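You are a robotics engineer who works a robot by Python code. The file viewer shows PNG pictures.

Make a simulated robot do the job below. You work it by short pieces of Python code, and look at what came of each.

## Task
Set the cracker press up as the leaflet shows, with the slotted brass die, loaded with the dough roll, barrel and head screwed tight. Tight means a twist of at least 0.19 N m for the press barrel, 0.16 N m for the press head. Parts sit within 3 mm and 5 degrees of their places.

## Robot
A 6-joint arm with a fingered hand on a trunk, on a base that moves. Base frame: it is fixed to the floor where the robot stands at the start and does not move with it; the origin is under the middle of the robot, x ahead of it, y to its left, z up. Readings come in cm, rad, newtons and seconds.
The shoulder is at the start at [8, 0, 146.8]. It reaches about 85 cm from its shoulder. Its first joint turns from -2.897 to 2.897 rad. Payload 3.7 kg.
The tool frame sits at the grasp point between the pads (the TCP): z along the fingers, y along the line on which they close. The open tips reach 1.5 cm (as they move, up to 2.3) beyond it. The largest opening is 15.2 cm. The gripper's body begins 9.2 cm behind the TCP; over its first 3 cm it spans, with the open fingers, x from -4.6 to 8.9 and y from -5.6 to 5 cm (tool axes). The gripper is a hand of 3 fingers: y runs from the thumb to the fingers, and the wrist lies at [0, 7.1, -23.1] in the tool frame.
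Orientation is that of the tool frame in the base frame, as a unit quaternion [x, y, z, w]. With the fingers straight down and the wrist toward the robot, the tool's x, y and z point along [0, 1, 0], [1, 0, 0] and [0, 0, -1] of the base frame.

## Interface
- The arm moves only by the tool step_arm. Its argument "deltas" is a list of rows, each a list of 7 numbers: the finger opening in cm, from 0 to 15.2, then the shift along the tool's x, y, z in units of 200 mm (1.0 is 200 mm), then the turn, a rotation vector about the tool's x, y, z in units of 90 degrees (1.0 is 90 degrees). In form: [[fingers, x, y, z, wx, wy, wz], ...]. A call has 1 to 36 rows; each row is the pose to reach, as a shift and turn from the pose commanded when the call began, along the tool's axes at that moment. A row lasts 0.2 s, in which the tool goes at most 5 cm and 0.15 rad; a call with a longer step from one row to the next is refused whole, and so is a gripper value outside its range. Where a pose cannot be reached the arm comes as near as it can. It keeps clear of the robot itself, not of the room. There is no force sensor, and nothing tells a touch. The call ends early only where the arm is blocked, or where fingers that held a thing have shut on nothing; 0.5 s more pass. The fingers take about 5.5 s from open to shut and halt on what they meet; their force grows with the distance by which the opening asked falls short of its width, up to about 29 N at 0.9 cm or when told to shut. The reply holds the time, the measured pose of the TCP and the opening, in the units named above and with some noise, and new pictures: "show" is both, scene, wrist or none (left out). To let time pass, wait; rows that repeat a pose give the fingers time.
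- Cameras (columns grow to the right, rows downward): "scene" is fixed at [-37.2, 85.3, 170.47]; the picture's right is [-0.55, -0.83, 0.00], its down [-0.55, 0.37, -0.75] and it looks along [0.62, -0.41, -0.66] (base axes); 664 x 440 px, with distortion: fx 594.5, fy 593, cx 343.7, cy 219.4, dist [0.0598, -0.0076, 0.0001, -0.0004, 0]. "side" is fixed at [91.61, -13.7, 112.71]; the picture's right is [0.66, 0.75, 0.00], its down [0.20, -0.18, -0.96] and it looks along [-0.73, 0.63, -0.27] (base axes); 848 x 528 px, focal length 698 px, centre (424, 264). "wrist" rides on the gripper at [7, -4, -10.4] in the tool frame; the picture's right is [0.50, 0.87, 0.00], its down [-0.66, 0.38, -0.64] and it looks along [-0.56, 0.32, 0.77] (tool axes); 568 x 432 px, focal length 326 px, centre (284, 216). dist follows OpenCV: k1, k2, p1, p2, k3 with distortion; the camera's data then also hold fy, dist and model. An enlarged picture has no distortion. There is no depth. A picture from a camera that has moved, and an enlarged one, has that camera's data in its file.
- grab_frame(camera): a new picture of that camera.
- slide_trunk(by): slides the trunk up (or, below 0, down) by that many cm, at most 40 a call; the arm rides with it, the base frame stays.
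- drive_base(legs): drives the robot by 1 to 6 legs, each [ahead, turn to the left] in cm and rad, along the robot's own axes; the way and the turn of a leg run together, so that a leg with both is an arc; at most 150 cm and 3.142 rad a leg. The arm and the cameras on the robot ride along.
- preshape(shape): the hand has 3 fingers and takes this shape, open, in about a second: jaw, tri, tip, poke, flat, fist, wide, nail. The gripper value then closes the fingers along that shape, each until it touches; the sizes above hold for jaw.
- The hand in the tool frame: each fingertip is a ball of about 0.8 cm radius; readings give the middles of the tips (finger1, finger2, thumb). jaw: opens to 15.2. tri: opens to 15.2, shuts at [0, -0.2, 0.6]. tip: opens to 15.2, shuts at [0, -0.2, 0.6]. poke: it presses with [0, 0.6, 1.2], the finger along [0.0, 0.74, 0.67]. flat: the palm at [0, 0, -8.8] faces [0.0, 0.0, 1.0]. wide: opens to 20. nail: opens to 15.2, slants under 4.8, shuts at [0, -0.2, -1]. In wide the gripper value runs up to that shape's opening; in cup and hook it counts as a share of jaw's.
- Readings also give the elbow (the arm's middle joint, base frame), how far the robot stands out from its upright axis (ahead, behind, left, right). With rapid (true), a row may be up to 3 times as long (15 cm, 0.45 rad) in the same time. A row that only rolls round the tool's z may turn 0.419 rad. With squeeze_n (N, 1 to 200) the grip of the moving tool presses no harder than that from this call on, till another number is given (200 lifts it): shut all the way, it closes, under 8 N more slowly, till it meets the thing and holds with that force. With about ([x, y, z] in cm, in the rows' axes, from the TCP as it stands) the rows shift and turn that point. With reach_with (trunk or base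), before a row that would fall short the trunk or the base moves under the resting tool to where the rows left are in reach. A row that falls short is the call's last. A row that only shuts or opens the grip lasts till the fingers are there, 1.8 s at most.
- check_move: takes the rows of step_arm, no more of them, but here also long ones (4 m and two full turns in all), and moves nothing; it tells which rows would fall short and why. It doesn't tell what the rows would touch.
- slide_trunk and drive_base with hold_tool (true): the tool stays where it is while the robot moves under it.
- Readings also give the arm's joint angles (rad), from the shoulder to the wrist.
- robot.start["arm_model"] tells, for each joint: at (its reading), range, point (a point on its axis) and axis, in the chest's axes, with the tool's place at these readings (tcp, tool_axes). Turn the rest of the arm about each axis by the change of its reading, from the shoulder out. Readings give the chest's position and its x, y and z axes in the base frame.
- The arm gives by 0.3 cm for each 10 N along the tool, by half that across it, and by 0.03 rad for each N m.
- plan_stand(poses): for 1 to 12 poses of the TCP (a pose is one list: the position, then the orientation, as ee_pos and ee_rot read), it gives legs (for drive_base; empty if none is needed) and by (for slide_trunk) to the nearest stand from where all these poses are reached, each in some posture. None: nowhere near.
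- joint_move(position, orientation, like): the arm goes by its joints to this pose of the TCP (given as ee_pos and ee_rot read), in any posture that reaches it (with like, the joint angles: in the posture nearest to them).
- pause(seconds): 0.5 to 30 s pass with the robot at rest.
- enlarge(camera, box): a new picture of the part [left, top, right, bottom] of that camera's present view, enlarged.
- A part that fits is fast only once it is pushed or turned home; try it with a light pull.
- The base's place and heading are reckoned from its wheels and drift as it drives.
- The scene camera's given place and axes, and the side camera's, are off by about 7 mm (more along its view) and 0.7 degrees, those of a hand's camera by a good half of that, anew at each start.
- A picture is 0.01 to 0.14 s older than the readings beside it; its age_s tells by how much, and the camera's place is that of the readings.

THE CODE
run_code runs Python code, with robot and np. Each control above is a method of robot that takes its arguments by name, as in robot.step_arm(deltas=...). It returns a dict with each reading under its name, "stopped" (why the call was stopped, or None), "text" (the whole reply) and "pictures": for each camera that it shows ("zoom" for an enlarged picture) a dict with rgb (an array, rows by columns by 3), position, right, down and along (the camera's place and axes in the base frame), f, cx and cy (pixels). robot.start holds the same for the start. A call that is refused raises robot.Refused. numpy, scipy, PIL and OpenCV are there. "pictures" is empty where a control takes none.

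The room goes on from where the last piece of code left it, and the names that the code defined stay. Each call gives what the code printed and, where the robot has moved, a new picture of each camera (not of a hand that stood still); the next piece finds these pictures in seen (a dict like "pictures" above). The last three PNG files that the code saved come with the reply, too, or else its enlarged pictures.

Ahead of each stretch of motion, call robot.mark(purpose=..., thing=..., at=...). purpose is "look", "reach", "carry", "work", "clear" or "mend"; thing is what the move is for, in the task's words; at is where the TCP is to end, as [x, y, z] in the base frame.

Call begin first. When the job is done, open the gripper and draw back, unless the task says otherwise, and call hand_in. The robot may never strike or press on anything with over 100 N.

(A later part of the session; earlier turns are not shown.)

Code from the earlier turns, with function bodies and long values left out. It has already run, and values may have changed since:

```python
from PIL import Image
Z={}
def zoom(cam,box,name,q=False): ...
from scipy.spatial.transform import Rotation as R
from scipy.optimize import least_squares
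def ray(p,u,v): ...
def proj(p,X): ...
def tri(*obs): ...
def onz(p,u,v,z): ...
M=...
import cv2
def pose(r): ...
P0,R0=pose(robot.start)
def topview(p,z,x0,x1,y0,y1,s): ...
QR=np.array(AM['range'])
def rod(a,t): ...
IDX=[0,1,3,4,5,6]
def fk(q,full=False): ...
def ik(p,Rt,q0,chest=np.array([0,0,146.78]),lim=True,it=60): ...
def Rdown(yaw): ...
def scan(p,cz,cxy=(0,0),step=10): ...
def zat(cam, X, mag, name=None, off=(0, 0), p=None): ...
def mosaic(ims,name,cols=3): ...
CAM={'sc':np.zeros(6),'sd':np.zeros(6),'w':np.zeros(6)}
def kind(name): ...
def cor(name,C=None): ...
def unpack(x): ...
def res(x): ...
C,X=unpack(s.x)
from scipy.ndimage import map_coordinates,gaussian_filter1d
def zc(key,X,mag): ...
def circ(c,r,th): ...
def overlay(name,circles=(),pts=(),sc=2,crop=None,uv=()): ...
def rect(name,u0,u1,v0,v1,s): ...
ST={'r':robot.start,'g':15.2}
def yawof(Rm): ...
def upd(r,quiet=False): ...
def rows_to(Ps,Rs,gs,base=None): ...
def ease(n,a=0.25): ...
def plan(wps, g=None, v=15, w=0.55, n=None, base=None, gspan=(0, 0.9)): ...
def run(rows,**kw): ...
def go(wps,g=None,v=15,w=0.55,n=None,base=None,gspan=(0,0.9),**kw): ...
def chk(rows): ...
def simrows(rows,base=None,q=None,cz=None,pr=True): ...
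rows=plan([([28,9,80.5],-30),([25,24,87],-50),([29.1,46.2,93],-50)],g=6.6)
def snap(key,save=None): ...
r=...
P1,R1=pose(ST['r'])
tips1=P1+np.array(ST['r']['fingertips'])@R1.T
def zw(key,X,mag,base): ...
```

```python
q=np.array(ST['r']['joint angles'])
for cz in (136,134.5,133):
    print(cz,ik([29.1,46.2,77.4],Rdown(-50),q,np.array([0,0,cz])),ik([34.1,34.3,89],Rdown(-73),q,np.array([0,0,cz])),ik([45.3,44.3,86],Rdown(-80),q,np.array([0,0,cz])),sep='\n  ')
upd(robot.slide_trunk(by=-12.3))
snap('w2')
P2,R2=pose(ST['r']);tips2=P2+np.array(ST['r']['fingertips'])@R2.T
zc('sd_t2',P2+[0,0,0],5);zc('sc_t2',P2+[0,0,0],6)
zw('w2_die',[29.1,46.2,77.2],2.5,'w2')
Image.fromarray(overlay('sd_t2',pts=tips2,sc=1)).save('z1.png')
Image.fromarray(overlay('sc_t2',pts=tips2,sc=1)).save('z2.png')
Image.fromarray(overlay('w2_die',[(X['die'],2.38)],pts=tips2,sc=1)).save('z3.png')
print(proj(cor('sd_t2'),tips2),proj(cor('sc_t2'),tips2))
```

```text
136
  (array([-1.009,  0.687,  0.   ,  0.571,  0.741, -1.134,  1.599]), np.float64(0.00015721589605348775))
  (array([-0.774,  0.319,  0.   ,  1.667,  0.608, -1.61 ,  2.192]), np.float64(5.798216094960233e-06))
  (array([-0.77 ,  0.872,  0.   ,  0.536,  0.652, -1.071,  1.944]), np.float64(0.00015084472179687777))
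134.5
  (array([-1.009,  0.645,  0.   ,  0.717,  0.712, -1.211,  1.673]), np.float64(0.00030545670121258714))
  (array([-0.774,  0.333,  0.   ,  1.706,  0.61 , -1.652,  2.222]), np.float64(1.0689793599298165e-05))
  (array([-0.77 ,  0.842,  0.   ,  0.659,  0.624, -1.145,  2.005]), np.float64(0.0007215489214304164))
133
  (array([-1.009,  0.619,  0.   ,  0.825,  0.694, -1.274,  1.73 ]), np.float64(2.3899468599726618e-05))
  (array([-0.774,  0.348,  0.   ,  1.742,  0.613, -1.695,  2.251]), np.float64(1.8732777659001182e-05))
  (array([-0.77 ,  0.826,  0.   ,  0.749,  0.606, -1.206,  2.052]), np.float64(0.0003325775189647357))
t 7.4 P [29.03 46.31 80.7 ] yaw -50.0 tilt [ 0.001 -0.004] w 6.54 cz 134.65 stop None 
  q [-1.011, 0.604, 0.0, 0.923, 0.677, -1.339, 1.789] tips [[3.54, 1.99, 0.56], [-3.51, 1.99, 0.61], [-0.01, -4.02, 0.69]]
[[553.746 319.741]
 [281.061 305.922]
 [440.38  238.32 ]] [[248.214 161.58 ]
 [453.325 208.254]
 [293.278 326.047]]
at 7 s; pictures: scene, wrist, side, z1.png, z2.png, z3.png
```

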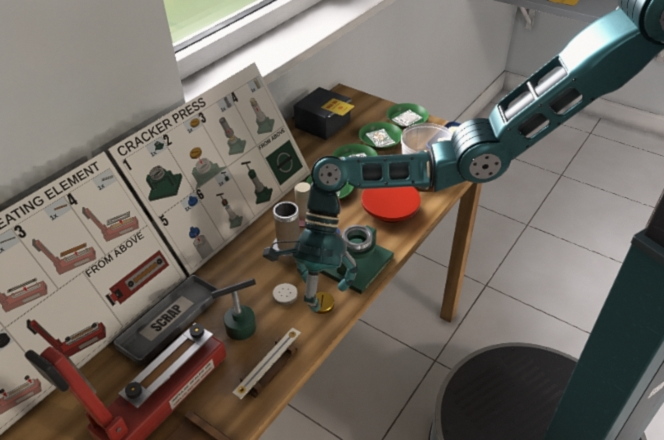

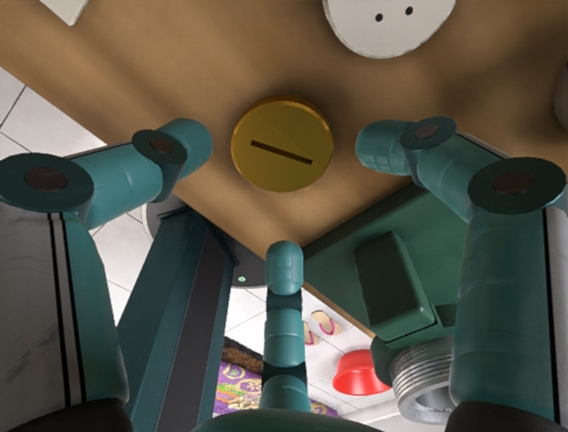

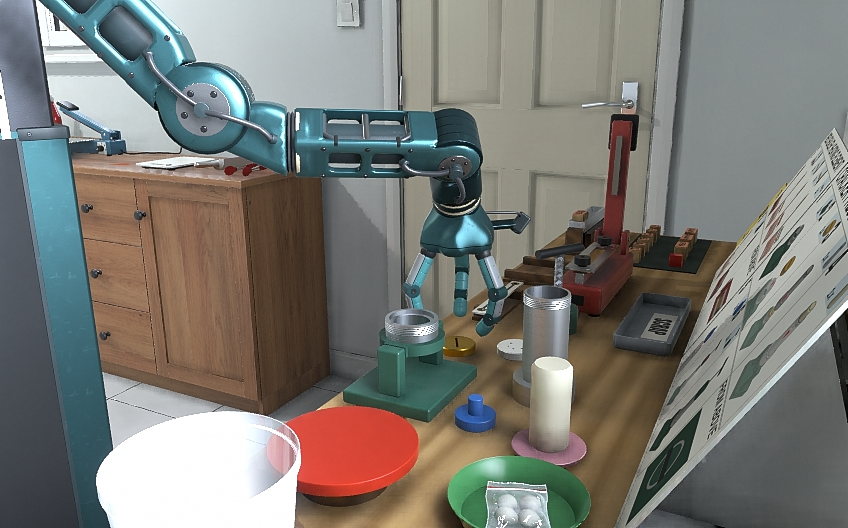

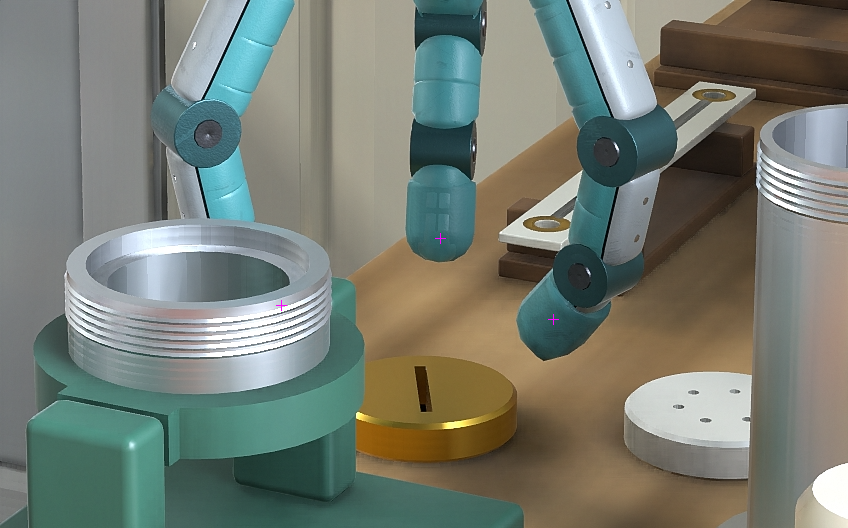

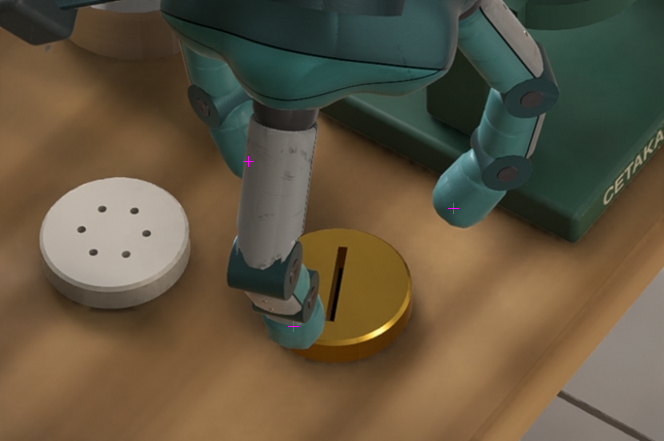

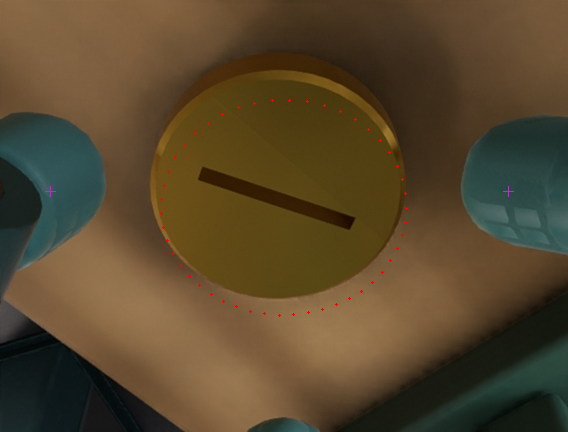

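```python
PAR={'sc':CAM['sc'].copy(),'sd':CAM['sd'].copy(),'w':np.zeros(6)}
PRI={'sc':(np.zeros(6),np.array([.6,.6,1.2,.012,.012,.012])),'sd':(np.zeros(6),np.array([.6,.6,1.2,.012,.012,.012])),'w':(np.zeros(6),np.array([.3,.3,.5,.007,.007,.007]))}
POSES={}
def addpose(k,r=None):
    POSES[k]=pose(r or ST['r']) if not isinstance(r,tuple) else r
    PAR['e%s'%k]=np.zeros(6);PRI['e%s'%k]=(np.zeros(6),np.array([.04,.04,.04,.002,.002,.002]))
def tool(k,Q=None):
    Q=Q or PAR;P,Rm=POSES[k];e=Q['e%s'%k];return P+e[:3],R.from_rotvec(e[3:]).as_matrix()@Rm
def wk(name): return int(name[1:].split('_')[0])
def cor(name,Q=None):
    Q=Q or PAR
    cc=Q.get('_c')
    if cc is not None and name in cc: return cc[name]
    p=Z[name];c=Q[kind(name)]
    A=np.stack([p['right'],p['down'],p['along']],1).astype(float);o=np.array(p['position'],float)
    if kind(name)=='w' and wk(name) in POSES:
        P,Rm=POSES[wk(name)];e=Q['e%s'%wk(name)];dR=R.from_rotvec(e[3:]).as_matrix();o=P+e[:3]+dR@(o-P);A=dR@A
    A2=A@R.from_rotvec(c[3:]).as_matrix()
    d=dict(position=o+A@c[:3],right=A2[:,0],down=A2[:,1],along=A2[:,2],f=p['f'],cx=p['cx'],cy=p['cy'],rgb=p['rgb'])
    if cc is not None: cc[name]=d
    return d
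addpose(0,(P0,R0));addpose(1,(P1,R1));addpose(2,(P2,R2))
RES={}
def addpt(n,obs,s=1.2):
    PAR[n]=tri(*[(cor(a),u,v) for a,u,v in obs])[0]
    RES[n]=lambda Q:np.concatenate([(proj(cor(a,Q),Q[n])-[u,v])/s for a,u,v in obs])
def solve(free=None,use=None,pr=True):
    ks=free or list(PAR);sz=np.cumsum([0]+[len(PAR[k]) for k in ks]);use=use or list(RES)
    def mk(x):
        Q=dict(PAR);Q.update({k:x[sz[i]:sz[i+1]] for i,k in enumerate(ks)});Q['_c']={};return Q
    def f(x):
        Q=mk(x);return np.concatenate([np.atleast_1d(RES[n](Q)) for n in use]+[(Q[k]-PRI[k][0])/PRI[k][1] for k in ks if k in PRI])
    s=least_squares(f,np.concatenate([PAR[k] for k in ks]),loss='soft_l1',f_scale=2,x_scale='jac',max_nfev=25)
    Q=mk(s.x);Q.pop('_c');PAR.update(Q)
    sd=np.sqrt(np.diag(np.linalg.pinv(s.jac.T@s.jac)));SD.update({k:sd[sz[i]:sz[i+1]] for i,k in enumerate(ks)})
    if pr: print('cost %.1f'%s.cost,{n:round(float(np.sqrt(np.mean(RES[n](PAR)**2))),1) for n in use})
SD={}
# slot ends (A: toward stand, B: away), holes
addpt('slA',[('sc_die',339.8,178.3),('sd_die',430.2,282.8),('w1_die',349.5,232.5),('w2_die',353,224)])
addpt('slB',[('sc_die',326.4,251.3),('sd_die',422,228.2),('w1_die',196,171.5),('w2_die',200.5,173.5)])
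addpt('hoA',[('sc_die',133.9,142.4),('sd_die',766,293)],0.7)
addpt('hoB',[('sc_die',145.9,164.7),('sd_die',733.3,276.6)],0.7)
addpt('hoC',[('sc_die',125.7,185.4),('sd_die',751.3,259.5)],0.7)
addpt('eye',[('sc_die',158.3,413.7),('sd_die',575.3,56.8)],0.7)
print([proj(cor('w2'),PAR[k]) for k in('hoA','hoB','hoC')])
for n in ('pistontop','barreltop','doughtop'): addpt(n,M[n],1.5)
for n in ('h1',): addpt(n,M[n],4)
RES['flat']=lambda Q:np.array([Q['slA'][2]-Q['slB'][2],Q['hoA'][2]-Q['hoC'][2],Q['hoB'][2]-Q['slB'][2]])/0.02
def edges(name,c,r,arcs,wd=5,n=40,Rm=None,thr=3):
    p=cor(name);im=np.asarray(p['rgb']).astype(float);out=[]
    th=np.radians(np.concatenate([np.linspace(a,b,max(3,int(n*abs(b-a)/360)),endpoint=False) for a,b in arcs]))
    Rm=np.eye(3) if Rm is None else Rm
    pts=lambda t:np.asarray(c)+circ([0,0,0],r,t)@Rm.T
    uv=proj(p,pts(th));tg=proj(p,pts(th+1e-3))-uv;nr=np.stack([tg[:,1],-tg[:,0]],1);nr/=np.linalg.norm(nr,axis=1)[:,None]
    s=np.arange(-wd-3,wd+3.01,0.25)
    for t,q,m in zip(th,uv,nr):
        if not(wd+3<q[0]<im.shape[1]-wd-3 and wd+3<q[1]<im.shape[0]-wd-3):continue
        pr=0
        for o in(-1,0,1):
            xy=q+s[:,None]*m+o*np.array([-m[1],m[0]])-0.5
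            pr=pr+np.stack([map_coordinates(im[...,k],[xy[:,1],xy[:,0]],order=1,mode='nearest') for k in range(3)],1)/3
        g=np.linalg.norm(gaussian_filter1d(pr,2.5,axis=0,order=1),axis=1)*4;g[np.abs(s)>wd]=0
        i=np.argmax(g*np.exp(-0.5*(s/wd)**2))
        if g[i]>thr and abs(s[i])<wd-0.1: out.append(np.r_[t,q+s[i]*m,m])
    return np.array(out)
CIR={};EDG={}
def addcirc(key,name,fn,arcs,wd=5,s=1.0,n=40):
    CIR[key]=(name,fn,arcs,s,n);v=fn(PAR);E=edges(name,v[0],v[1],arcs,wd,n,v[2] if len(v)>2 else None);EDG[key]=E
    if len(E)==0: RES.pop(key,None);print('no edges',key);return
    def f(Q):
        v=fn(Q);Pp=circ([0,0,0],v[1],E[:,0]);Pp=np.asarray(v[0])+(Pp@v[2].T if len(v)>2 else Pp)
        return ((proj(cor(name,Q),Pp)-E[:,1:3])*E[:,3:5]).sum(1)/s
    RES[key]=f
def redo(keys=None,wd=2.5):
    for k in keys or list(CIR): name,fn,arcs,s,n=CIR[k];addcirc(k,name,fn,arcs,wd,s,n)
# joint caps
PAR['capM']=np.array([5.6,0.95,-4.2]);PAR['capD']=np.array([5.0,0.85,-0.8]);PAR['hc']=np.zeros(2);PRI['hc']=(np.zeros(2),np.array([.02,.05]))
FA={1:30,2:150,3:270}
for f_ in FA:
    for j in 'MD': PAR['d%d%s'%(f_,j)]=np.zeros(2);PRI['d%d%s'%(f_,j)]=(np.zeros(2),np.array([.04,.03]) if f_<3 else np.array([.2,.2]))
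def cap(Q,f_,j,sg):
    a=np.radians(FA[f_]);r,h,z=Q['cap'+j];d=Q['d%d%s'%(f_,j)];r=r+d[0];z=z+d[1]
    return np.array([r*np.cos(a)-sg*h*np.sin(a)+Q['hc'][0],r*np.sin(a)+sg*h*np.cos(a)+Q['hc'][1],z])
CAPS=[('sd_t1',1,2,'M',-1,196.5,265,1.5),('sd_t1',1,2,'D',-1,226.5,402,1.5),('sd_t1',1,1,'M',1,608.5,275.5,1.5),('sd_t1',1,1,'D',1,580.5,413.5,1.5),
('sd_t2',2,2,'M',-1,207.5,134.5,1.5),('sd_t2',2,1,'M',1,605,152,1.5),('sd_t2',2,1,'D',1,578.5,276,1.5),
('sc_t1',1,2,'M',1,544.5,162,1.5),('sc_t1',1,2,'D',1,518.5,248.5,1.5),('sc_t1',1,1,'M',-1,192,181,2),
('sc_t2',2,2,'M',1,530.5,100.5,1.5),('sc_t2',2,2,'D',1,506,174.5,1.5),('sc_t2',2,1,'M',-1,201,107,2),
('w2',2,1,'M',-1,516,183,2),('w2',2,1,'D',-1,427,131,2),('w2',2,3,'M',1,45,180,2),('w2',2,3,'D',1,161,146,2)]
def tw(k,x,Q=None): P,Rm=tool(k,Q);return P+Rm@np.asarray(x)
RES['caps']=lambda Q:np.concatenate([(proj(cor(n,Q),tw(k,cap(Q,f_,j,sg),Q))-[u,v])/s for n,k,f_,j,sg,u,v,s in CAPS])
T0=np.array(robot.start['fingertips']);T1=np.array(ST['r']['fingertips'])
TIPS=[('sc_t0',0,T0[0],141,278,4),('sc_t0',0,T0[1],427,139,4),('sc_t0',0,T0[2],522,400,4),('sd_t0',0,T0[0],788,215,5),('sd_t0',0,T0[1],145,456,5),('sd_t0',0,T0[2],300,122,5),
('sd_t1',1,T1[0],550,477,3),('sd_t1',1,T1[1],269,467,3),('sd_t1',1,T1[2],436,412,3),('sd_t2',2,T1[0],549,328,3),('sd_t2',2,T1[2],440,233,3),
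('sc_t1',1,T1[1],466,284,3),('sc_t2',2,T1[1],458,203,3),('w2_die',2,T1[0],510,186,6),('w2_die',2,T1[2],56,180,6)]
RES['tips']=lambda Q:np.concatenate([(proj(cor(n,Q),tw(k,x,Q))-[u,v])/s for n,k,x,u,v,s in TIPS])
solve()
for k in('sc','sd','w','slA','slB','capM','capD','hc','e1','e2'):print(k,PAR[k],SD[k])
PAR['col']=tri((cor('sc_col'),332,196),(cor('sd_col'),425.2,208.6))[0];print(PAR['col'])
mosaic([overlay(n,[(PAR['col'],3.0),(PAR['col'],2.55)],sc=1,crop=(PAR['col'],380,300)) for n in('sc_col','sd_col','w1_col')],'z1.png')
```

```text
[array([410.489,  20.263]), array([380.416,  27.294]), array([364.415,   1.321])]
cost 203.4 {'slA': 0.6, 'slB': 0.3, 'hoA': 0.1, 'hoB': 0.2, 'hoC': 0.1, 'eye': 0.3, 'pistontop': 0.0, 'barreltop': 0.6, 'doughtop': 0.1, 'h1': 0.2, 'flat': 0.2, 'caps': 10.1, 'tips': 1.2}
sc [-0.386 -0.263  0.564 -0.022  0.004 -0.   ] [0.299 0.365 0.333 0.003 0.003 0.003]
sd [-0.008 -0.134  0.487 -0.005  0.     0.002] [0.225 0.289 0.161 0.003 0.003 0.002]
w [-0.161  0.325  0.381  0.013  0.005  0.008] [0.08  0.065 0.112 0.004 0.005 0.005]
slA [30.202 45.425 77.275] [0.057 0.053 0.064]
slB [27.848 47.456 77.277] [0.06  0.054 0.064]
capM [ 6.126  0.65  -4.614] [0.045 0.05  0.058]
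capD [ 5.393  0.659 -1.208] [0.041 0.054 0.06 ]
hc [-0.007 -0.019] [0.018 0.042]
e1 [ 0.005  0.016 -0.008 -0.     0.     0.001] [0.034 0.034 0.033 0.002 0.002 0.002]
e2 [-0.001 -0.015  0.005  0.001 -0.001  0.   ] [0.033 0.033 0.033 0.002 0.002 0.002]
[34.08  34.495 85.206]
at 7 s; pictures: z1.png
```

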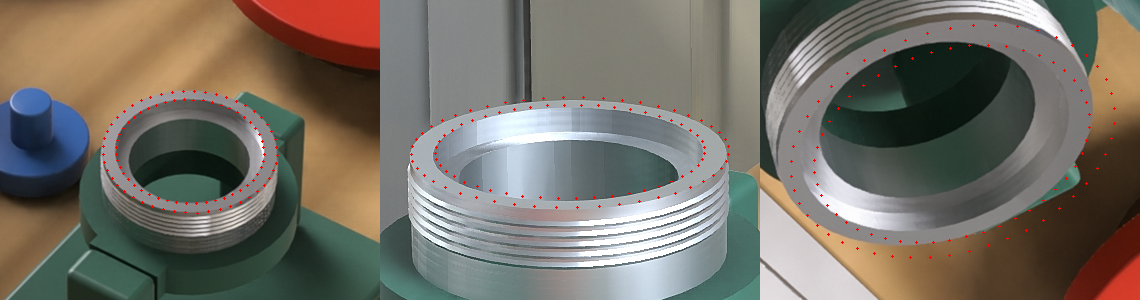

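```python
for c,r_ in zip(CAPS,RES['caps'](PAR).reshape(-1,2)): print(c,r_*c[-1])
print(RES['tips'](PAR).reshape(-1,2))
```

```text
('sd_t1', 1, 2, 'M', -1, 196.5, 265, 1.5) [-0.176  0.4  ]
('sd_t1', 1, 2, 'D', -1, 226.5, 402, 1.5) [-0.386 -0.803]
('sd_t1', 1, 1, 'M', 1, 608.5, 275.5, 1.5) [0.059 1.876]
('sd_t1', 1, 1, 'D', 1, 580.5, 413.5, 1.5) [ 0.366 -0.18 ]
('sd_t2', 2, 2, 'M', -1, 207.5, 134.5, 1.5) [ 0.365 -0.417]
('sd_t2', 2, 1, 'M', 1, 605, 152, 1.5) [-0.495  1.089]
('sd_t2', 2, 1, 'D', 1, 578.5, 276, 1.5) [-0.279  0.534]
('sc_t1', 1, 2, 'M', 1, 544.5, 162, 1.5) [0.333 0.946]
('sc_t1', 1, 2, 'D', 1, 518.5, 248.5, 1.5) [0.61  0.417]
('sc_t1', 1, 1, 'M', -1, 192, 181, 2) [ -4.822 -87.972]
('sc_t2', 2, 2, 'M', 1, 530.5, 100.5, 1.5) [-1.943  0.028]
('sc_t2', 2, 2, 'D', 1, 506, 174.5, 1.5) [-1.505  1.074]
('sc_t2', 2, 1, 'M', -1, 201, 107, 2) [ -6.86  -77.847]
('w2', 2, 1, 'M', -1, 516, 183, 2) [-2.312  3.853]
('w2', 2, 1, 'D', -1, 427, 131, 2) [0.259 1.713]
('w2', 2, 3, 'M', 1, 45, 180, 2) [0.107 0.776]
('w2', 2, 3, 'D', 1, 161, 146, 2) [-0.718 -0.769]
[[ 0.179 -0.135]
 [ 0.544  0.848]
 [-1.483 -0.984]
 [-0.515  0.319]
 [ 0.596 -0.821]
 [-0.287  0.971]
 [ 0.032 -1.896]
 [-0.341 -1.372]
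 [-1.023  2.398]
 [-0.045 -1.729]
 [-1.267  2.982]
 [ 1.444 -0.049]
 [ 0.275  0.618]
 [ 1.712 -2.076]
 [-1.198 -0.396]]
at 7 s; pictures: none, as the robot has not moved
```

```python
CAPS[9]=('sc_t1',1,1,'D',-1,192,181,2);CAPS[12]=('sc_t2',2,1,'D',-1,201,107,2)
TIPS=[t[:5]+(t[5]*1.6,) for t in TIPS]
addpt('hoA',[('sc_die',133.9,142.4),('sd_die',766,293),('w2',409,10.7)],0.7)
addpt('hoB',[('sc_die',145.9,164.7),('sd_die',733.3,276.6),('w2',379,17.7)],0.7)
PAR['colr']=np.array([3.0,2.55]);ALL=[(0,360)]
fo=lambda Q:(Q['col'],Q['colr'][0]);fi=lambda Q:(Q['col'],Q['colr'][1])
for n in('sc_col','sd_col'):
    addcirc(n+'o',n,fo,ALL,3);addcirc(n+'i',n,fi,ALL,3)
def oncirc(name,fn,uvs,s=0.03):
    def f(Q):
        c,r=fn(Q)[:2];return np.array([(np.linalg.norm((onz(cor(name,Q),u,v,c[2])-c)[:2])-r)/s for u,v in uvs])
    return f
RES['tmp']=oncirc('w1_col',fo,[(868-568,86),(1002-568,170),(820-568,312),(686-568,228)],0.01)
solve();RES.pop('tmp')
addcirc('w1_colo','w1_col',fo,ALL,4);addcirc('w1_coli','w1_col',fi,ALL,4);redo();solve()
for k in('sc','sd','w','slA','slB','col','colr','capM','capD','hc','e1','e2'):print(k,PAR[k],SD[k])
mosaic([overlay(n,[fo(PAR),fi(PAR)],sc=1,crop=(PAR['col'],380,300)) for n in('sc_col','sd_col','w1_col')],'z1.png')
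print(RES['tips'](PAR).reshape(-1,2).T)
d=PAR['slA']-PAR['slB'];print('slot',np.degrees(np.arctan2(d[1],d[0])),(PAR['slA']+PAR['slB'])/2)
for n,u,v,z in [('sc_die',(628/2,36/2),(1135/2,292/2),77.6),('sc_col',(209/2,783/2),(440/2,541/2),77.6),('sc_stand',(367,433),(544,240),76.2),('sd_stand',(156,434),(498,516),76.2),('sd_stand',(505,514),(694,333),76.2)]:
    d=onz(cor(n),*u,z)-onz(cor(n),*v,z);print(n,np.degrees(np.arctan2(d[1],d[0]))%90,np.linalg.norm(d))
```

```text
cost 44.5 {'slA': 0.3, 'slB': 0.3, 'hoA': 0.2, 'hoB': 0.2, 'hoC': 0.1, 'eye': 0.2, 'pistontop': 0.1, 'barreltop': 0.2, 'doughtop': 0.4, 'h1': 0.2, 'flat': 0.0, 'caps': 0.5, 'tips': 0.7, 'sc_colo': 1.0, 'sc_coli': 0.5, 'sd_colo': 0.3, 'sd_coli': 0.2, 'tmp': 0.7}
cost 52.6 {'slA': 0.3, 'slB': 0.2, 'hoA': 0.1, 'hoB': 0.1, 'hoC': 0.1, 'eye': 0.2, 'pistontop': 0.1, 'barreltop': 0.2, 'doughtop': 0.4, 'h1': 0.2, 'flat': 0.0, 'caps': 0.5, 'tips': 0.7, 'sc_colo': 0.8, 'sc_coli': 0.4, 'sd_colo': 0.3, 'sd_coli': 0.2, 'w1_colo': 0.9, 'w1_coli': 0.3}
sc [ 0.383  0.207  0.777 -0.019 -0.001  0.002] [0.268 0.272 0.297 0.002 0.002 0.002]
sd [ 0.396  0.062  0.307 -0.003 -0.004  0.006] [0.212 0.13  0.205 0.001 0.002 0.001]
w [-0.22   0.179 -0.126 -0.003  0.01  -0.003] [0.063 0.057 0.069 0.002 0.003 0.003]
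slA [30.171 45.369 77.268] [0.052 0.052 0.066]
slB [27.751 47.424 77.267] [0.055 0.054 0.066]
col [34.03  34.474 85.155] [0.051 0.047 0.06 ]
colr [3.005 2.555] [0.008 0.007]
capM [ 6.299  0.964 -4.756] [0.039 0.044 0.067]
capD [ 5.507  0.894 -1.304] [0.038 0.034 0.065]
hc [0.005 0.015] [0.019 0.043]
e1 [ 0.025  0.029 -0.02   0.     0.    -0.   ] [0.032 0.033 0.034 0.002 0.002 0.002]
e2 [-0.019 -0.024  0.024  0.     0.    -0.   ] [0.032 0.032 0.034 0.002 0.002 0.002]
[[ 0.32   0.786 -0.556 -0.148  0.816  0.395  0.074 -0.018 -0.331  0.245
  -0.319 -0.177 -0.182  0.316  0.313]
 [-0.356  0.201 -1.002  0.187 -0.597  0.896 -1.038 -0.41   1.879 -1.242
   1.887 -0.715 -0.019 -0.629 -0.152]]
slot -40.33967355633836 [28.961 46.396 77.268]
sc_die 22.530152441333417 10.610549065007795
sc_col 22.399536307630058 7.22575762787071
sc_stand 20.311381057438 12.200118992532229
sd_stand 22.423795952978253 10.617676781003581
sd_stand 21.585100707949522 12.417223649382352
at 7 s; pictures: z1.png
```

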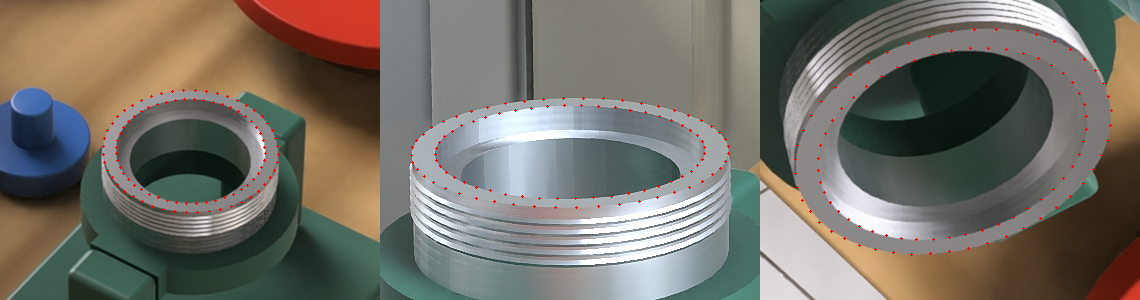

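```python
PAR['dieS']=np.array([2.38,2.48,0.1,1.05])
dc=lambda Q:(Q['slA']+Q['slB'])/2
ft=lambda Q:(dc(Q),Q['dieS'][0]);fm=lambda Q:(dc(Q)-[0,0,Q['dieS'][2]],Q['dieS'][1]);fb=lambda Q:(dc(Q)-[0,0,Q['dieS'][3]],Q['dieS'][1])
ks=[]
for n,a,b in [('sc_die',90,200),('sd_die',-75,20),('w2_die',20,120)]:
    for t,fn in(('t',ft),('m',fm),('b',fb)):
        addcirc(n+t,n,fn,[(a,b)],3 if t!='b' else 5,n=60);ks.append(n+t)
solve(['dieS'],ks);redo(ks);solve(['dieS'],ks);print(PAR['dieS'])
mosaic([overlay(n,[ft(PAR),fm(PAR),fb(PAR)],sc=2 if n[0]=='s' else 1,crop=(dc(PAR),480,340)) for n in('sc_die','sd_die')],'z1.png',2)
```

```text
cost 20.5 {'sc_diet': 0.2, 'sc_diem': 0.3, 'sc_dieb': 0.9, 'sd_diet': 0.3, 'sd_diem': 0.3, 'sd_dieb': 1.2, 'w2_diet': 0.3, 'w2_diem': 0.4, 'w2_dieb': 0.4}
cost 10.5 {'sc_diet': 0.2, 'sc_diem': 0.2, 'sc_dieb': 0.2, 'sd_diet': 0.3, 'sd_diem': 0.3, 'sd_dieb': 0.9, 'w2_diet': 0.2, 'w2_diem': 0.4, 'w2_dieb': 0.4}
[2.382 2.504 0.125 1.009]
at 7 s; pictures: z1.png
```

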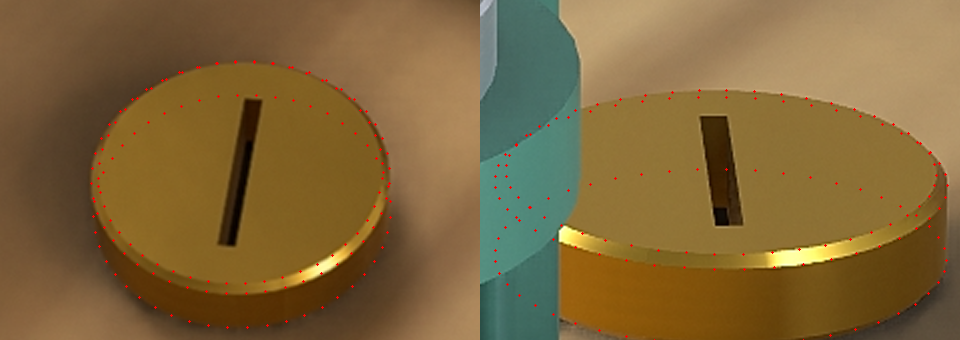

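```python
for k in ks: RES.pop(k);CIR.pop(k)
TZ=76.26
go([([28.97,46.41,77.69],-50)],g=6.0,v=5)
def grip(g,n=1,**kw): return run([[g,0,0,0,0,0,0]]*n,**kw)
grip(4.0,squeeze_n=10)
snap('w3');addpose(3)
zc('sd_t3',[29,46.4,78],6);zc('sc_t3',[29,46.4,78],6);zw('w3_die',[29,46.4,77.2],2,'w3')
Image.fromarray(overlay('sd_t3',[ft(PAR)],sc=1)).save('z1.png')
Image.fromarray(overlay('w3_die',[ft(PAR)],sc=1)).save('z2.png')
```

```text
t 8.4 P [29.05 46.33 77.68] yaw -50.0 tilt [ 0.001 -0.004] w 5.99 cz 134.64 stop None 
  q [-1.014, 0.644, 0.0, 0.728, 0.707, -1.218, 1.688] tips [[3.34, 1.87, 0.57], [-3.33, 1.91, 0.65], [0.01, -3.77, 0.51]]
t 9.9 P [29.03 46.31 77.7 ] yaw -50.0 tilt [ 0.001 -0.004] w 4.78 cz 134.64 stop None 
  q [-1.014, 0.641, 0.0, 0.735, 0.705, -1.22, 1.689] tips [[2.64, 1.61, 0.53], [-2.55, 1.53, 0.53], [0.01, -3.07, 0.48]]
at 10 s; pictures: scene, wrist, side, z1.png, z2.png
```

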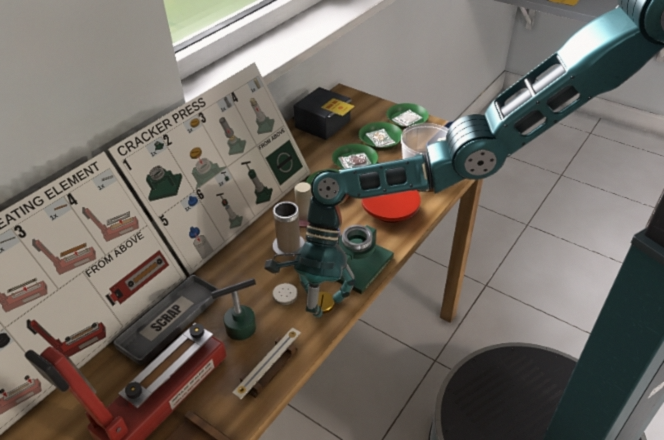

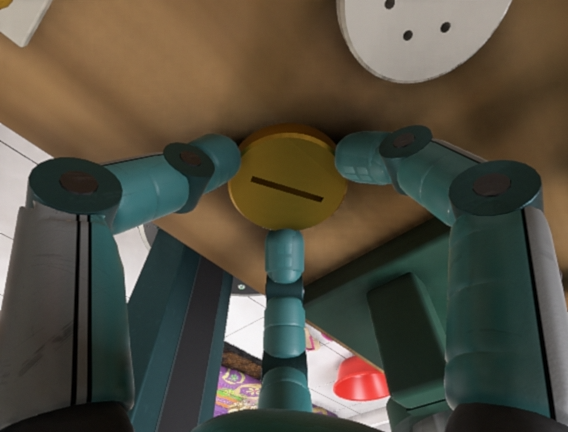

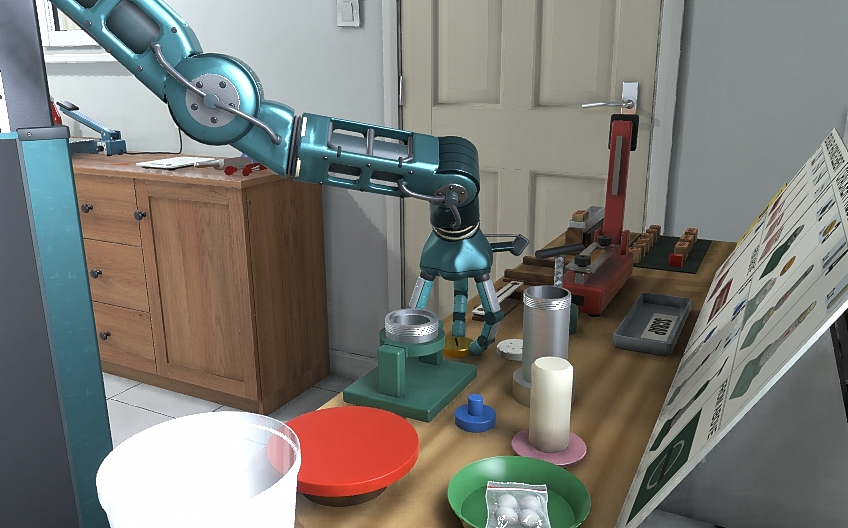

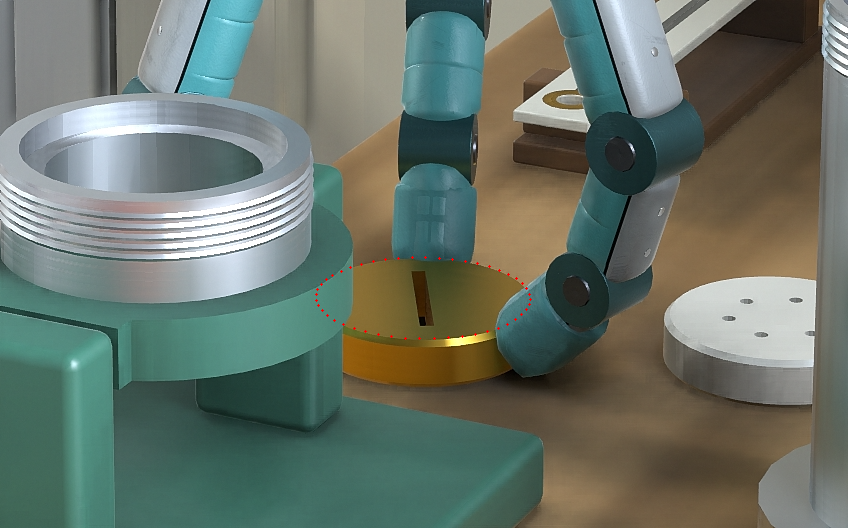

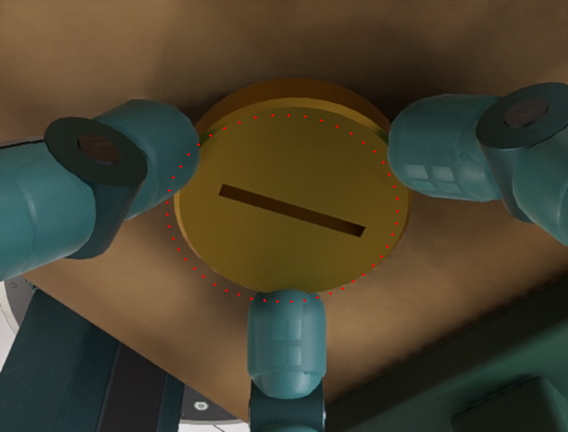

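```python
robot.mark(purpose='carry',thing='slotted brass die',at=[34.03,34.47,86.4])
go([([29.0,46.35,81.0],-50)],v=6)
snap('w4');addpose(4)
def shift(a,b,box):
    l,t,r_,b_=box;A=np.asarray(Z[a]['rgb']).astype(np.uint8);B=np.asarray(Z[b]['rgb']).astype(np.uint8)
    m=cv2.matchTemplate(B,A[t:b_,l:r_],cv2.TM_CCOEFF_NORMED);_,mx,_,loc=cv2.minMaxLoc(m);return loc[0]-l,loc[1]-t,mx
s_=shift('w3','w4',(245,155,330,210));print(s_)
if abs(s_[0])<=2 and abs(s_[1])<=3 and s_[2]>0.7:
    go([([29.2,45.9,86],-56),([31,41.5,88.6],-67),([34.03,34.47,87.7],-77.7)],v=10)
    snap('w5');addpose(5)
    zc('sd_t5',[34,34.5,86.5],6);zc('sc_t5',[34,34.5,86.5],6);zw('w5_die',[34,34.5,86.5],2,'w5')
    Image.fromarray(overlay('sd_t5',[fo(PAR)],sc=1)).save('z1.png')
    Image.fromarray(overlay('sc_t5',[fo(PAR)],sc=1)).save('z2.png')
    Image.fromarray(overlay('w5_die',[fo(PAR),fi(PAR)],sc=1)).save('z3.png')
```

```text
t 11.1 P [28.85 46.41 80.41] yaw -50.0 tilt [-0.007  0.002] w 4.04 cz 134.64 stop stopped in row 4: the held thing left the tool; the commanded pose is now the measured one 
  q [-1.011, 0.609, 0.0, 0.897, 0.688, -1.323, 1.773] tips [[2.42, 1.4, 0.55], [-2.5, 1.3, 0.67], [-0.04, -2.87, 0.66]]
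(-3, -32, 0.7789222598075867)
at 11 s; pictures: scene, wrist, side
```

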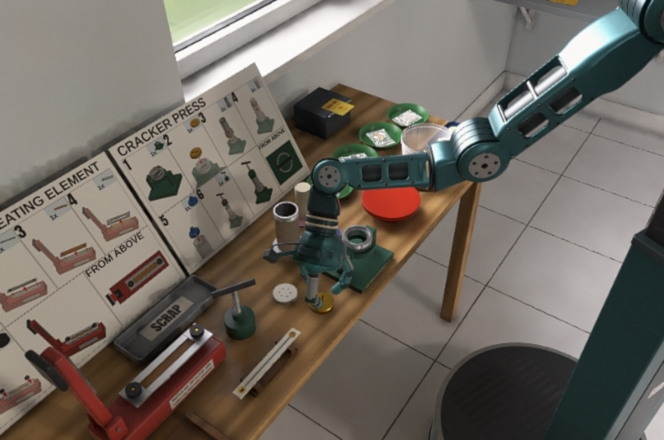

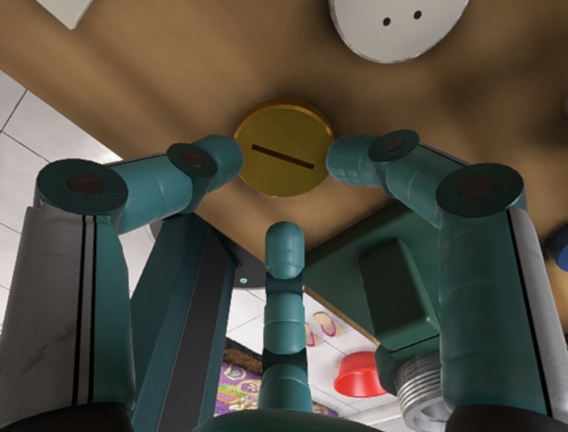

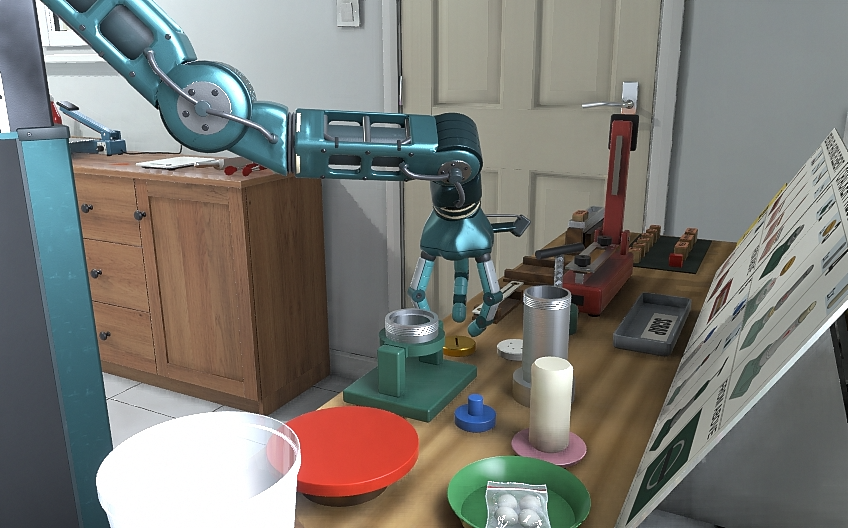

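```python
zw('w4_die',[29,46.4,77.2],2.5,'w4');zc('sd_t4',[29,46.4,79],6);zc('sc_t4',[29,46.4,79],6)
P4,R4=pose(ST['r']);tips4=P4+np.array(ST['r']['fingertips'])@R4.T
tips3=np.array([tw(3,t) for t in [[2.64, 1.61, 0.53], [-2.55, 1.53, 0.53], [0.01, -3.07, 0.48]]])
def balls(name,tips,sc=1,crop=None):
    im=overlay(name,[ft(PAR)],pts=tips,sc=sc).copy();p=cor(name)
    for t in tips:
        q=proj(p,t)*sc;cv2.circle(im,(int(q[0]),int(q[1])),int(0.8*p['f']/((t-p['position'])@p['along'])*sc),(255,255,0),1)
    return im
Image.fromarray(balls('sd_t4',tips4)).save('z1.png')
Image.fromarray(balls('sd_t3',tips3)).save('z2.png')
mosaic([balls('sc_t3',tips3),balls('w4_die',tips4)],'z3.png',2)
```

```text
at 11 s; pictures: z1.png, z2.png, z3.png
```

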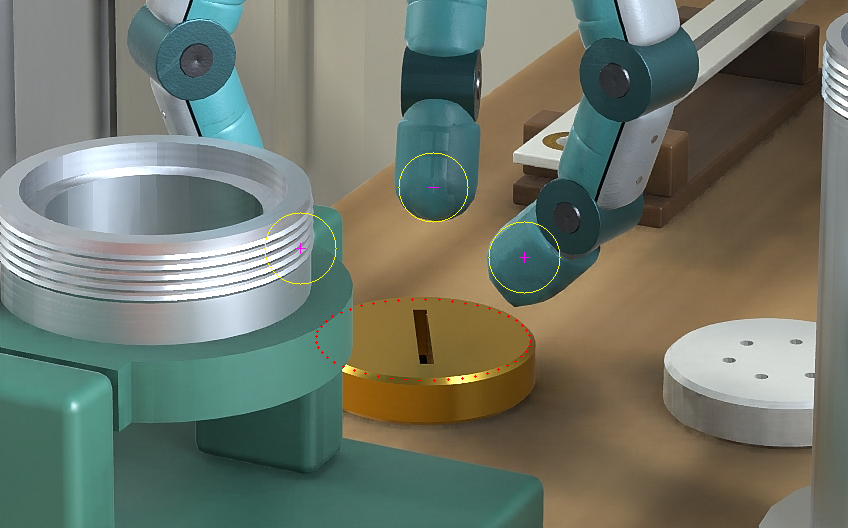

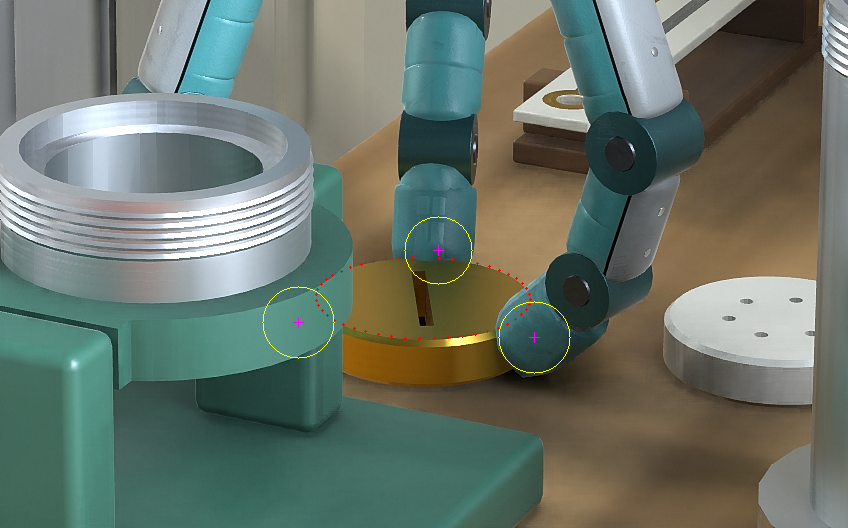

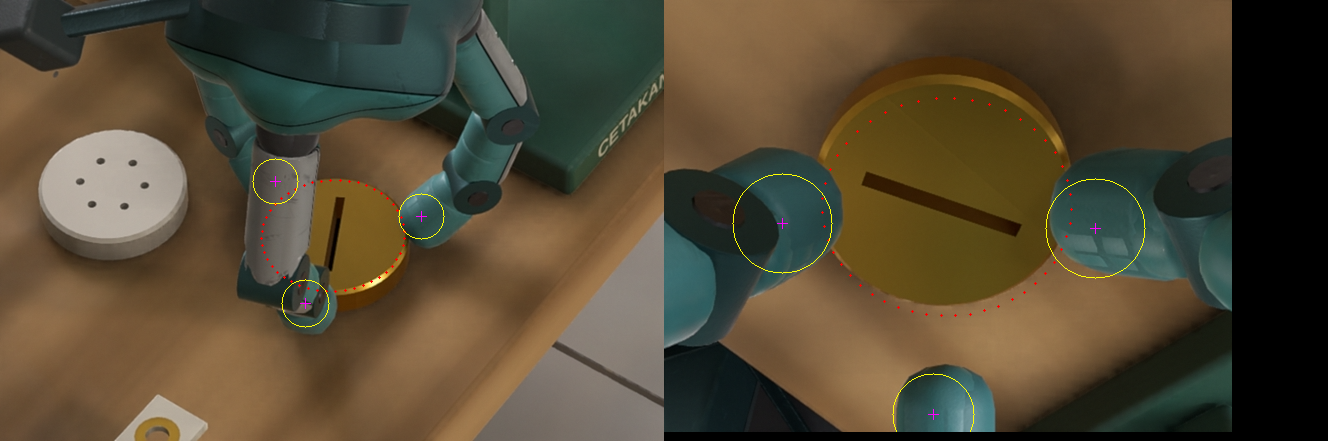

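```python
for k in (1,2,3,4):
    P,Rm=POSES[k];print(k,P,Rm.T@(Z['w%d'%k]['position']-P),Rm.T@Z['w%d'%k]['along'],Rm.T@(Z['w%d_die'%k]['position']-P),Z['w%d'%k]['along'])
PAR['die2']=dc(PAR).copy();f2=lambda Q:(Q['die2'],2.382);f2m=lambda Q:(Q['die2']-[0,0,.125],2.504);f2b=lambda Q:(Q['die2']-[0,0,1.009],2.504)
ks=[]
for n,t,fn,arcs in [('sd_t4','t',f2,[(-80,0),(80,170)]),('sd_t4','m',f2m,[(-80,20)]),('sc_t4','t',f2,[(180,330)]),('sc_t4','b',f2b,[(150,200)])]:
    addcirc(n+t,n,fn,arcs,4,n=60);ks.append(n+t)
solve(['die2'],ks);redo(ks);solve(['die2'],ks);print(PAR['die2'],dc(PAR))
for k in ks: RES.pop(k);CIR.pop(k)
D2=PAR.pop('die2')
print('w4',onz(cor('w4_die'),(864.5+1018)/2-664,(178+230.5)/2,77.27),'w3',onz(cor('w3_die'),221,190.5,77.27)/2+onz(cor('w3_die'),363,232,77.27)/2)
print([proj(cor('w4'),PAR[k]) for k in('hoA','hoB')],[proj(cor('w3'),PAR[k]) for k in('hoA','hoB')])
mosaic([overlay('w3',pts=[PAR['hoA'],PAR['hoB']],sc=3,crop=(PAR['hoB'],400,200)),overlay('w4',pts=[PAR['hoA'],PAR['hoB']],sc=3,crop=(PAR['hoB'],400,200))],'z1.png',2)
Image.fromarray(balls('sc_t4',tips4)).save('z2.png')
```

```text
1 [28.97 46.19 93.04] [  7.093  -4.063 -10.365] [-0.559  0.322  0.764] [  7.093  -4.063 -10.365] [-0.221 -0.609 -0.762]
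2 [29.03 46.31 80.7 ] [  7.052  -3.966 -10.495] [-0.558  0.32   0.765] [  7.052  -3.966 -10.495] [-0.221 -0.607 -0.763]
3 [29.03 46.31 77.7 ] [  7.109  -4.05  -10.335] [-0.557  0.323  0.765] [  7.109  -4.05  -10.335] [-0.218 -0.608 -0.763]
4 [28.85 46.41 80.41] [  7.186  -3.98  -10.268] [-0.557  0.322  0.766] [  7.186  -3.98  -10.268] [-0.226 -0.603 -0.765]
cost 8.9 {'sd_t4t': 0.2, 'sd_t4m': 0.2, 'sc_t4t': 0.9, 'sc_t4b': 0.2}
cost 7.5 {'sd_t4t': 0.2, 'sd_t4m': 0.2, 'sc_t4t': 0.8, 'sc_t4b': 0.2}
[28.864 46.475 77.279] [28.961 46.396 77.268]
w4 [28.956 46.713 77.27 ] w3 [29.243 46.495 77.27 ]
[array([416.086,  19.603]), array([385.107,  26.649])] [array([439.897,  33.311]), array([402.32 ,  41.594])]
at 11 s; pictures: z1.png, z2.png
```

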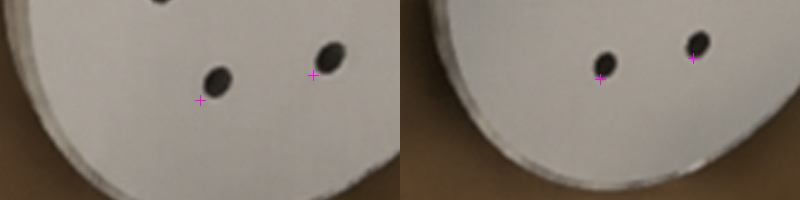

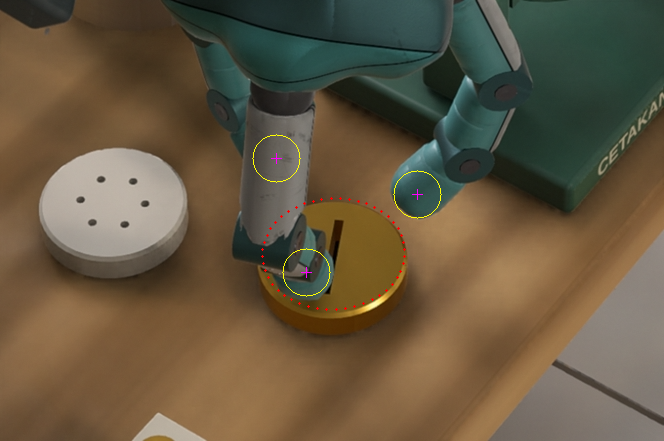

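```python
for k,q,cz in [(1,[-1.012, 0.602, 0.0, 0.929, 0.675, -1.342, 1.791],146.78),(2,[-1.011, 0.604, 0.0, 0.923, 0.677, -1.339, 1.789],134.65),(3,[-1.014, 0.641, 0.0, 0.735, 0.705, -1.22, 1.689],134.64),(4,[-1.011, 0.609, 0.0, 0.897, 0.688, -1.323, 1.773],134.64)]:
    p,Rm=fk(np.array(q));w=Z['w%d'%k];A=np.stack([w['right'],w['down'],w['along']],1)
    if k==1:
        s40,c40=np.sin(np.radians(40)),np.cos(np.radians(40));c30=np.cos(np.pi/6)
        AT=np.array([[.5,c30,0],[-c40*c30,c40*.5,-s40],[-s40*c30,s40*.5,c40]]).T
    Rc=A@AT.T
    print(k,'fk',p+[0,0,cz],Rm[:2,2],'%.2f'%yawof(Rm),'| read',POSES[k][0],POSES[k][1][:2,2],'%.2f'%yawof(POSES[k][1]),'| cam',w['position']-Rc@[7.03,-4.05,-10.42],Rc[:2,2],'%.2f'%yawof(Rc))
def blob(name,X,rad=6):
    p=cor(name);q=proj(p,X) if len(X)==3 else np.array(X,float);g=np.asarray(p['rgb']).astype(float).mean(2)
    for it in range(4):
        a,b=int(q[0])-rad,int(q[1])-rad;a=max(a,0);b=max(b,0);w=g[b:b+2*rad+1,a:a+2*rad+1];hi=np.percentile(w,80);lo=w.min();m=np.clip((hi-w)/(hi-lo)*2.5-0.5,0,1)
        yy,xx=np.mgrid[:w.shape[0],:w.shape[1]];q=np.array([a+(m*xx).sum()/m.sum()+.5,b+(m*yy).sum()/m.sum()+.5])
    return q
for n in('sc_die','sc_t2','sc_t3','sc_t4','sd_die','sd_t3','sd_t4','w2','w3','w4'):
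    print(n,[blob(n,PAR[h],10)-proj(cor(n),PAR[h]) for h in('hoA','hoB')])
```

```text
1 fk [29.052 46.206 93.013] [ 0.001 -0.004] -50.00 | read [28.97 46.19 93.04] [ 0.001 -0.004] -50.01 | cam [28.983 46.215 93.01 ] [-0.001 -0.006] -50.05
2 fk [29.083 46.225 80.833] [-0.    -0.004] -50.08 | read [29.03 46.31 80.7 ] [ 0.001 -0.004] -50.01 | cam [29.074 46.258 80.783] [ 0.    -0.005] -50.14
3 fk [28.972 46.281 77.805] [ 0.002 -0.003] -50.01 | read [29.03 46.31 77.7 ] [ 0.001 -0.004] -50.01 | cam [29.1   46.339 77.627] [ 0.002 -0.006] -49.99
4 fk [28.962 46.354 80.442] [-0.006  0.001] -49.99 | read [28.85 46.41 80.41] [-0.007  0.002] -50.01 | cam [29.012 46.45  80.262] [-0.006  0.001] -50.11
sc_die [array([0.078, 0.294]), array([-0.084,  0.352])]
sc_t2 [array([-0.035,  0.311]), array([-0.176,  0.35 ])]
sc_t3 [array([0.08 , 0.218]), array([-0.117,  0.255])]
sc_t4 [array([-0.027,  0.424]), array([-0.161,  0.476])]
sd_die [array([0.058, 0.116]), array([0.215, 0.032])]
sd_t3 [array([ 0.235, -0.089]), array([0.476, 0.077])]
sd_t4 [array([0.728, 0.058]), array([0.662, 0.126])]
w2 [array([0.193, 0.328]), array([0.22 , 0.074])]
w3 [array([ 5.486, -5.944]), array([ 5.514, -6.116])]
w4 [array([ 1.6  , -4.614]), array([ 1.633, -4.835])]
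at 11 s; pictures: none, as the robot has not moved
```

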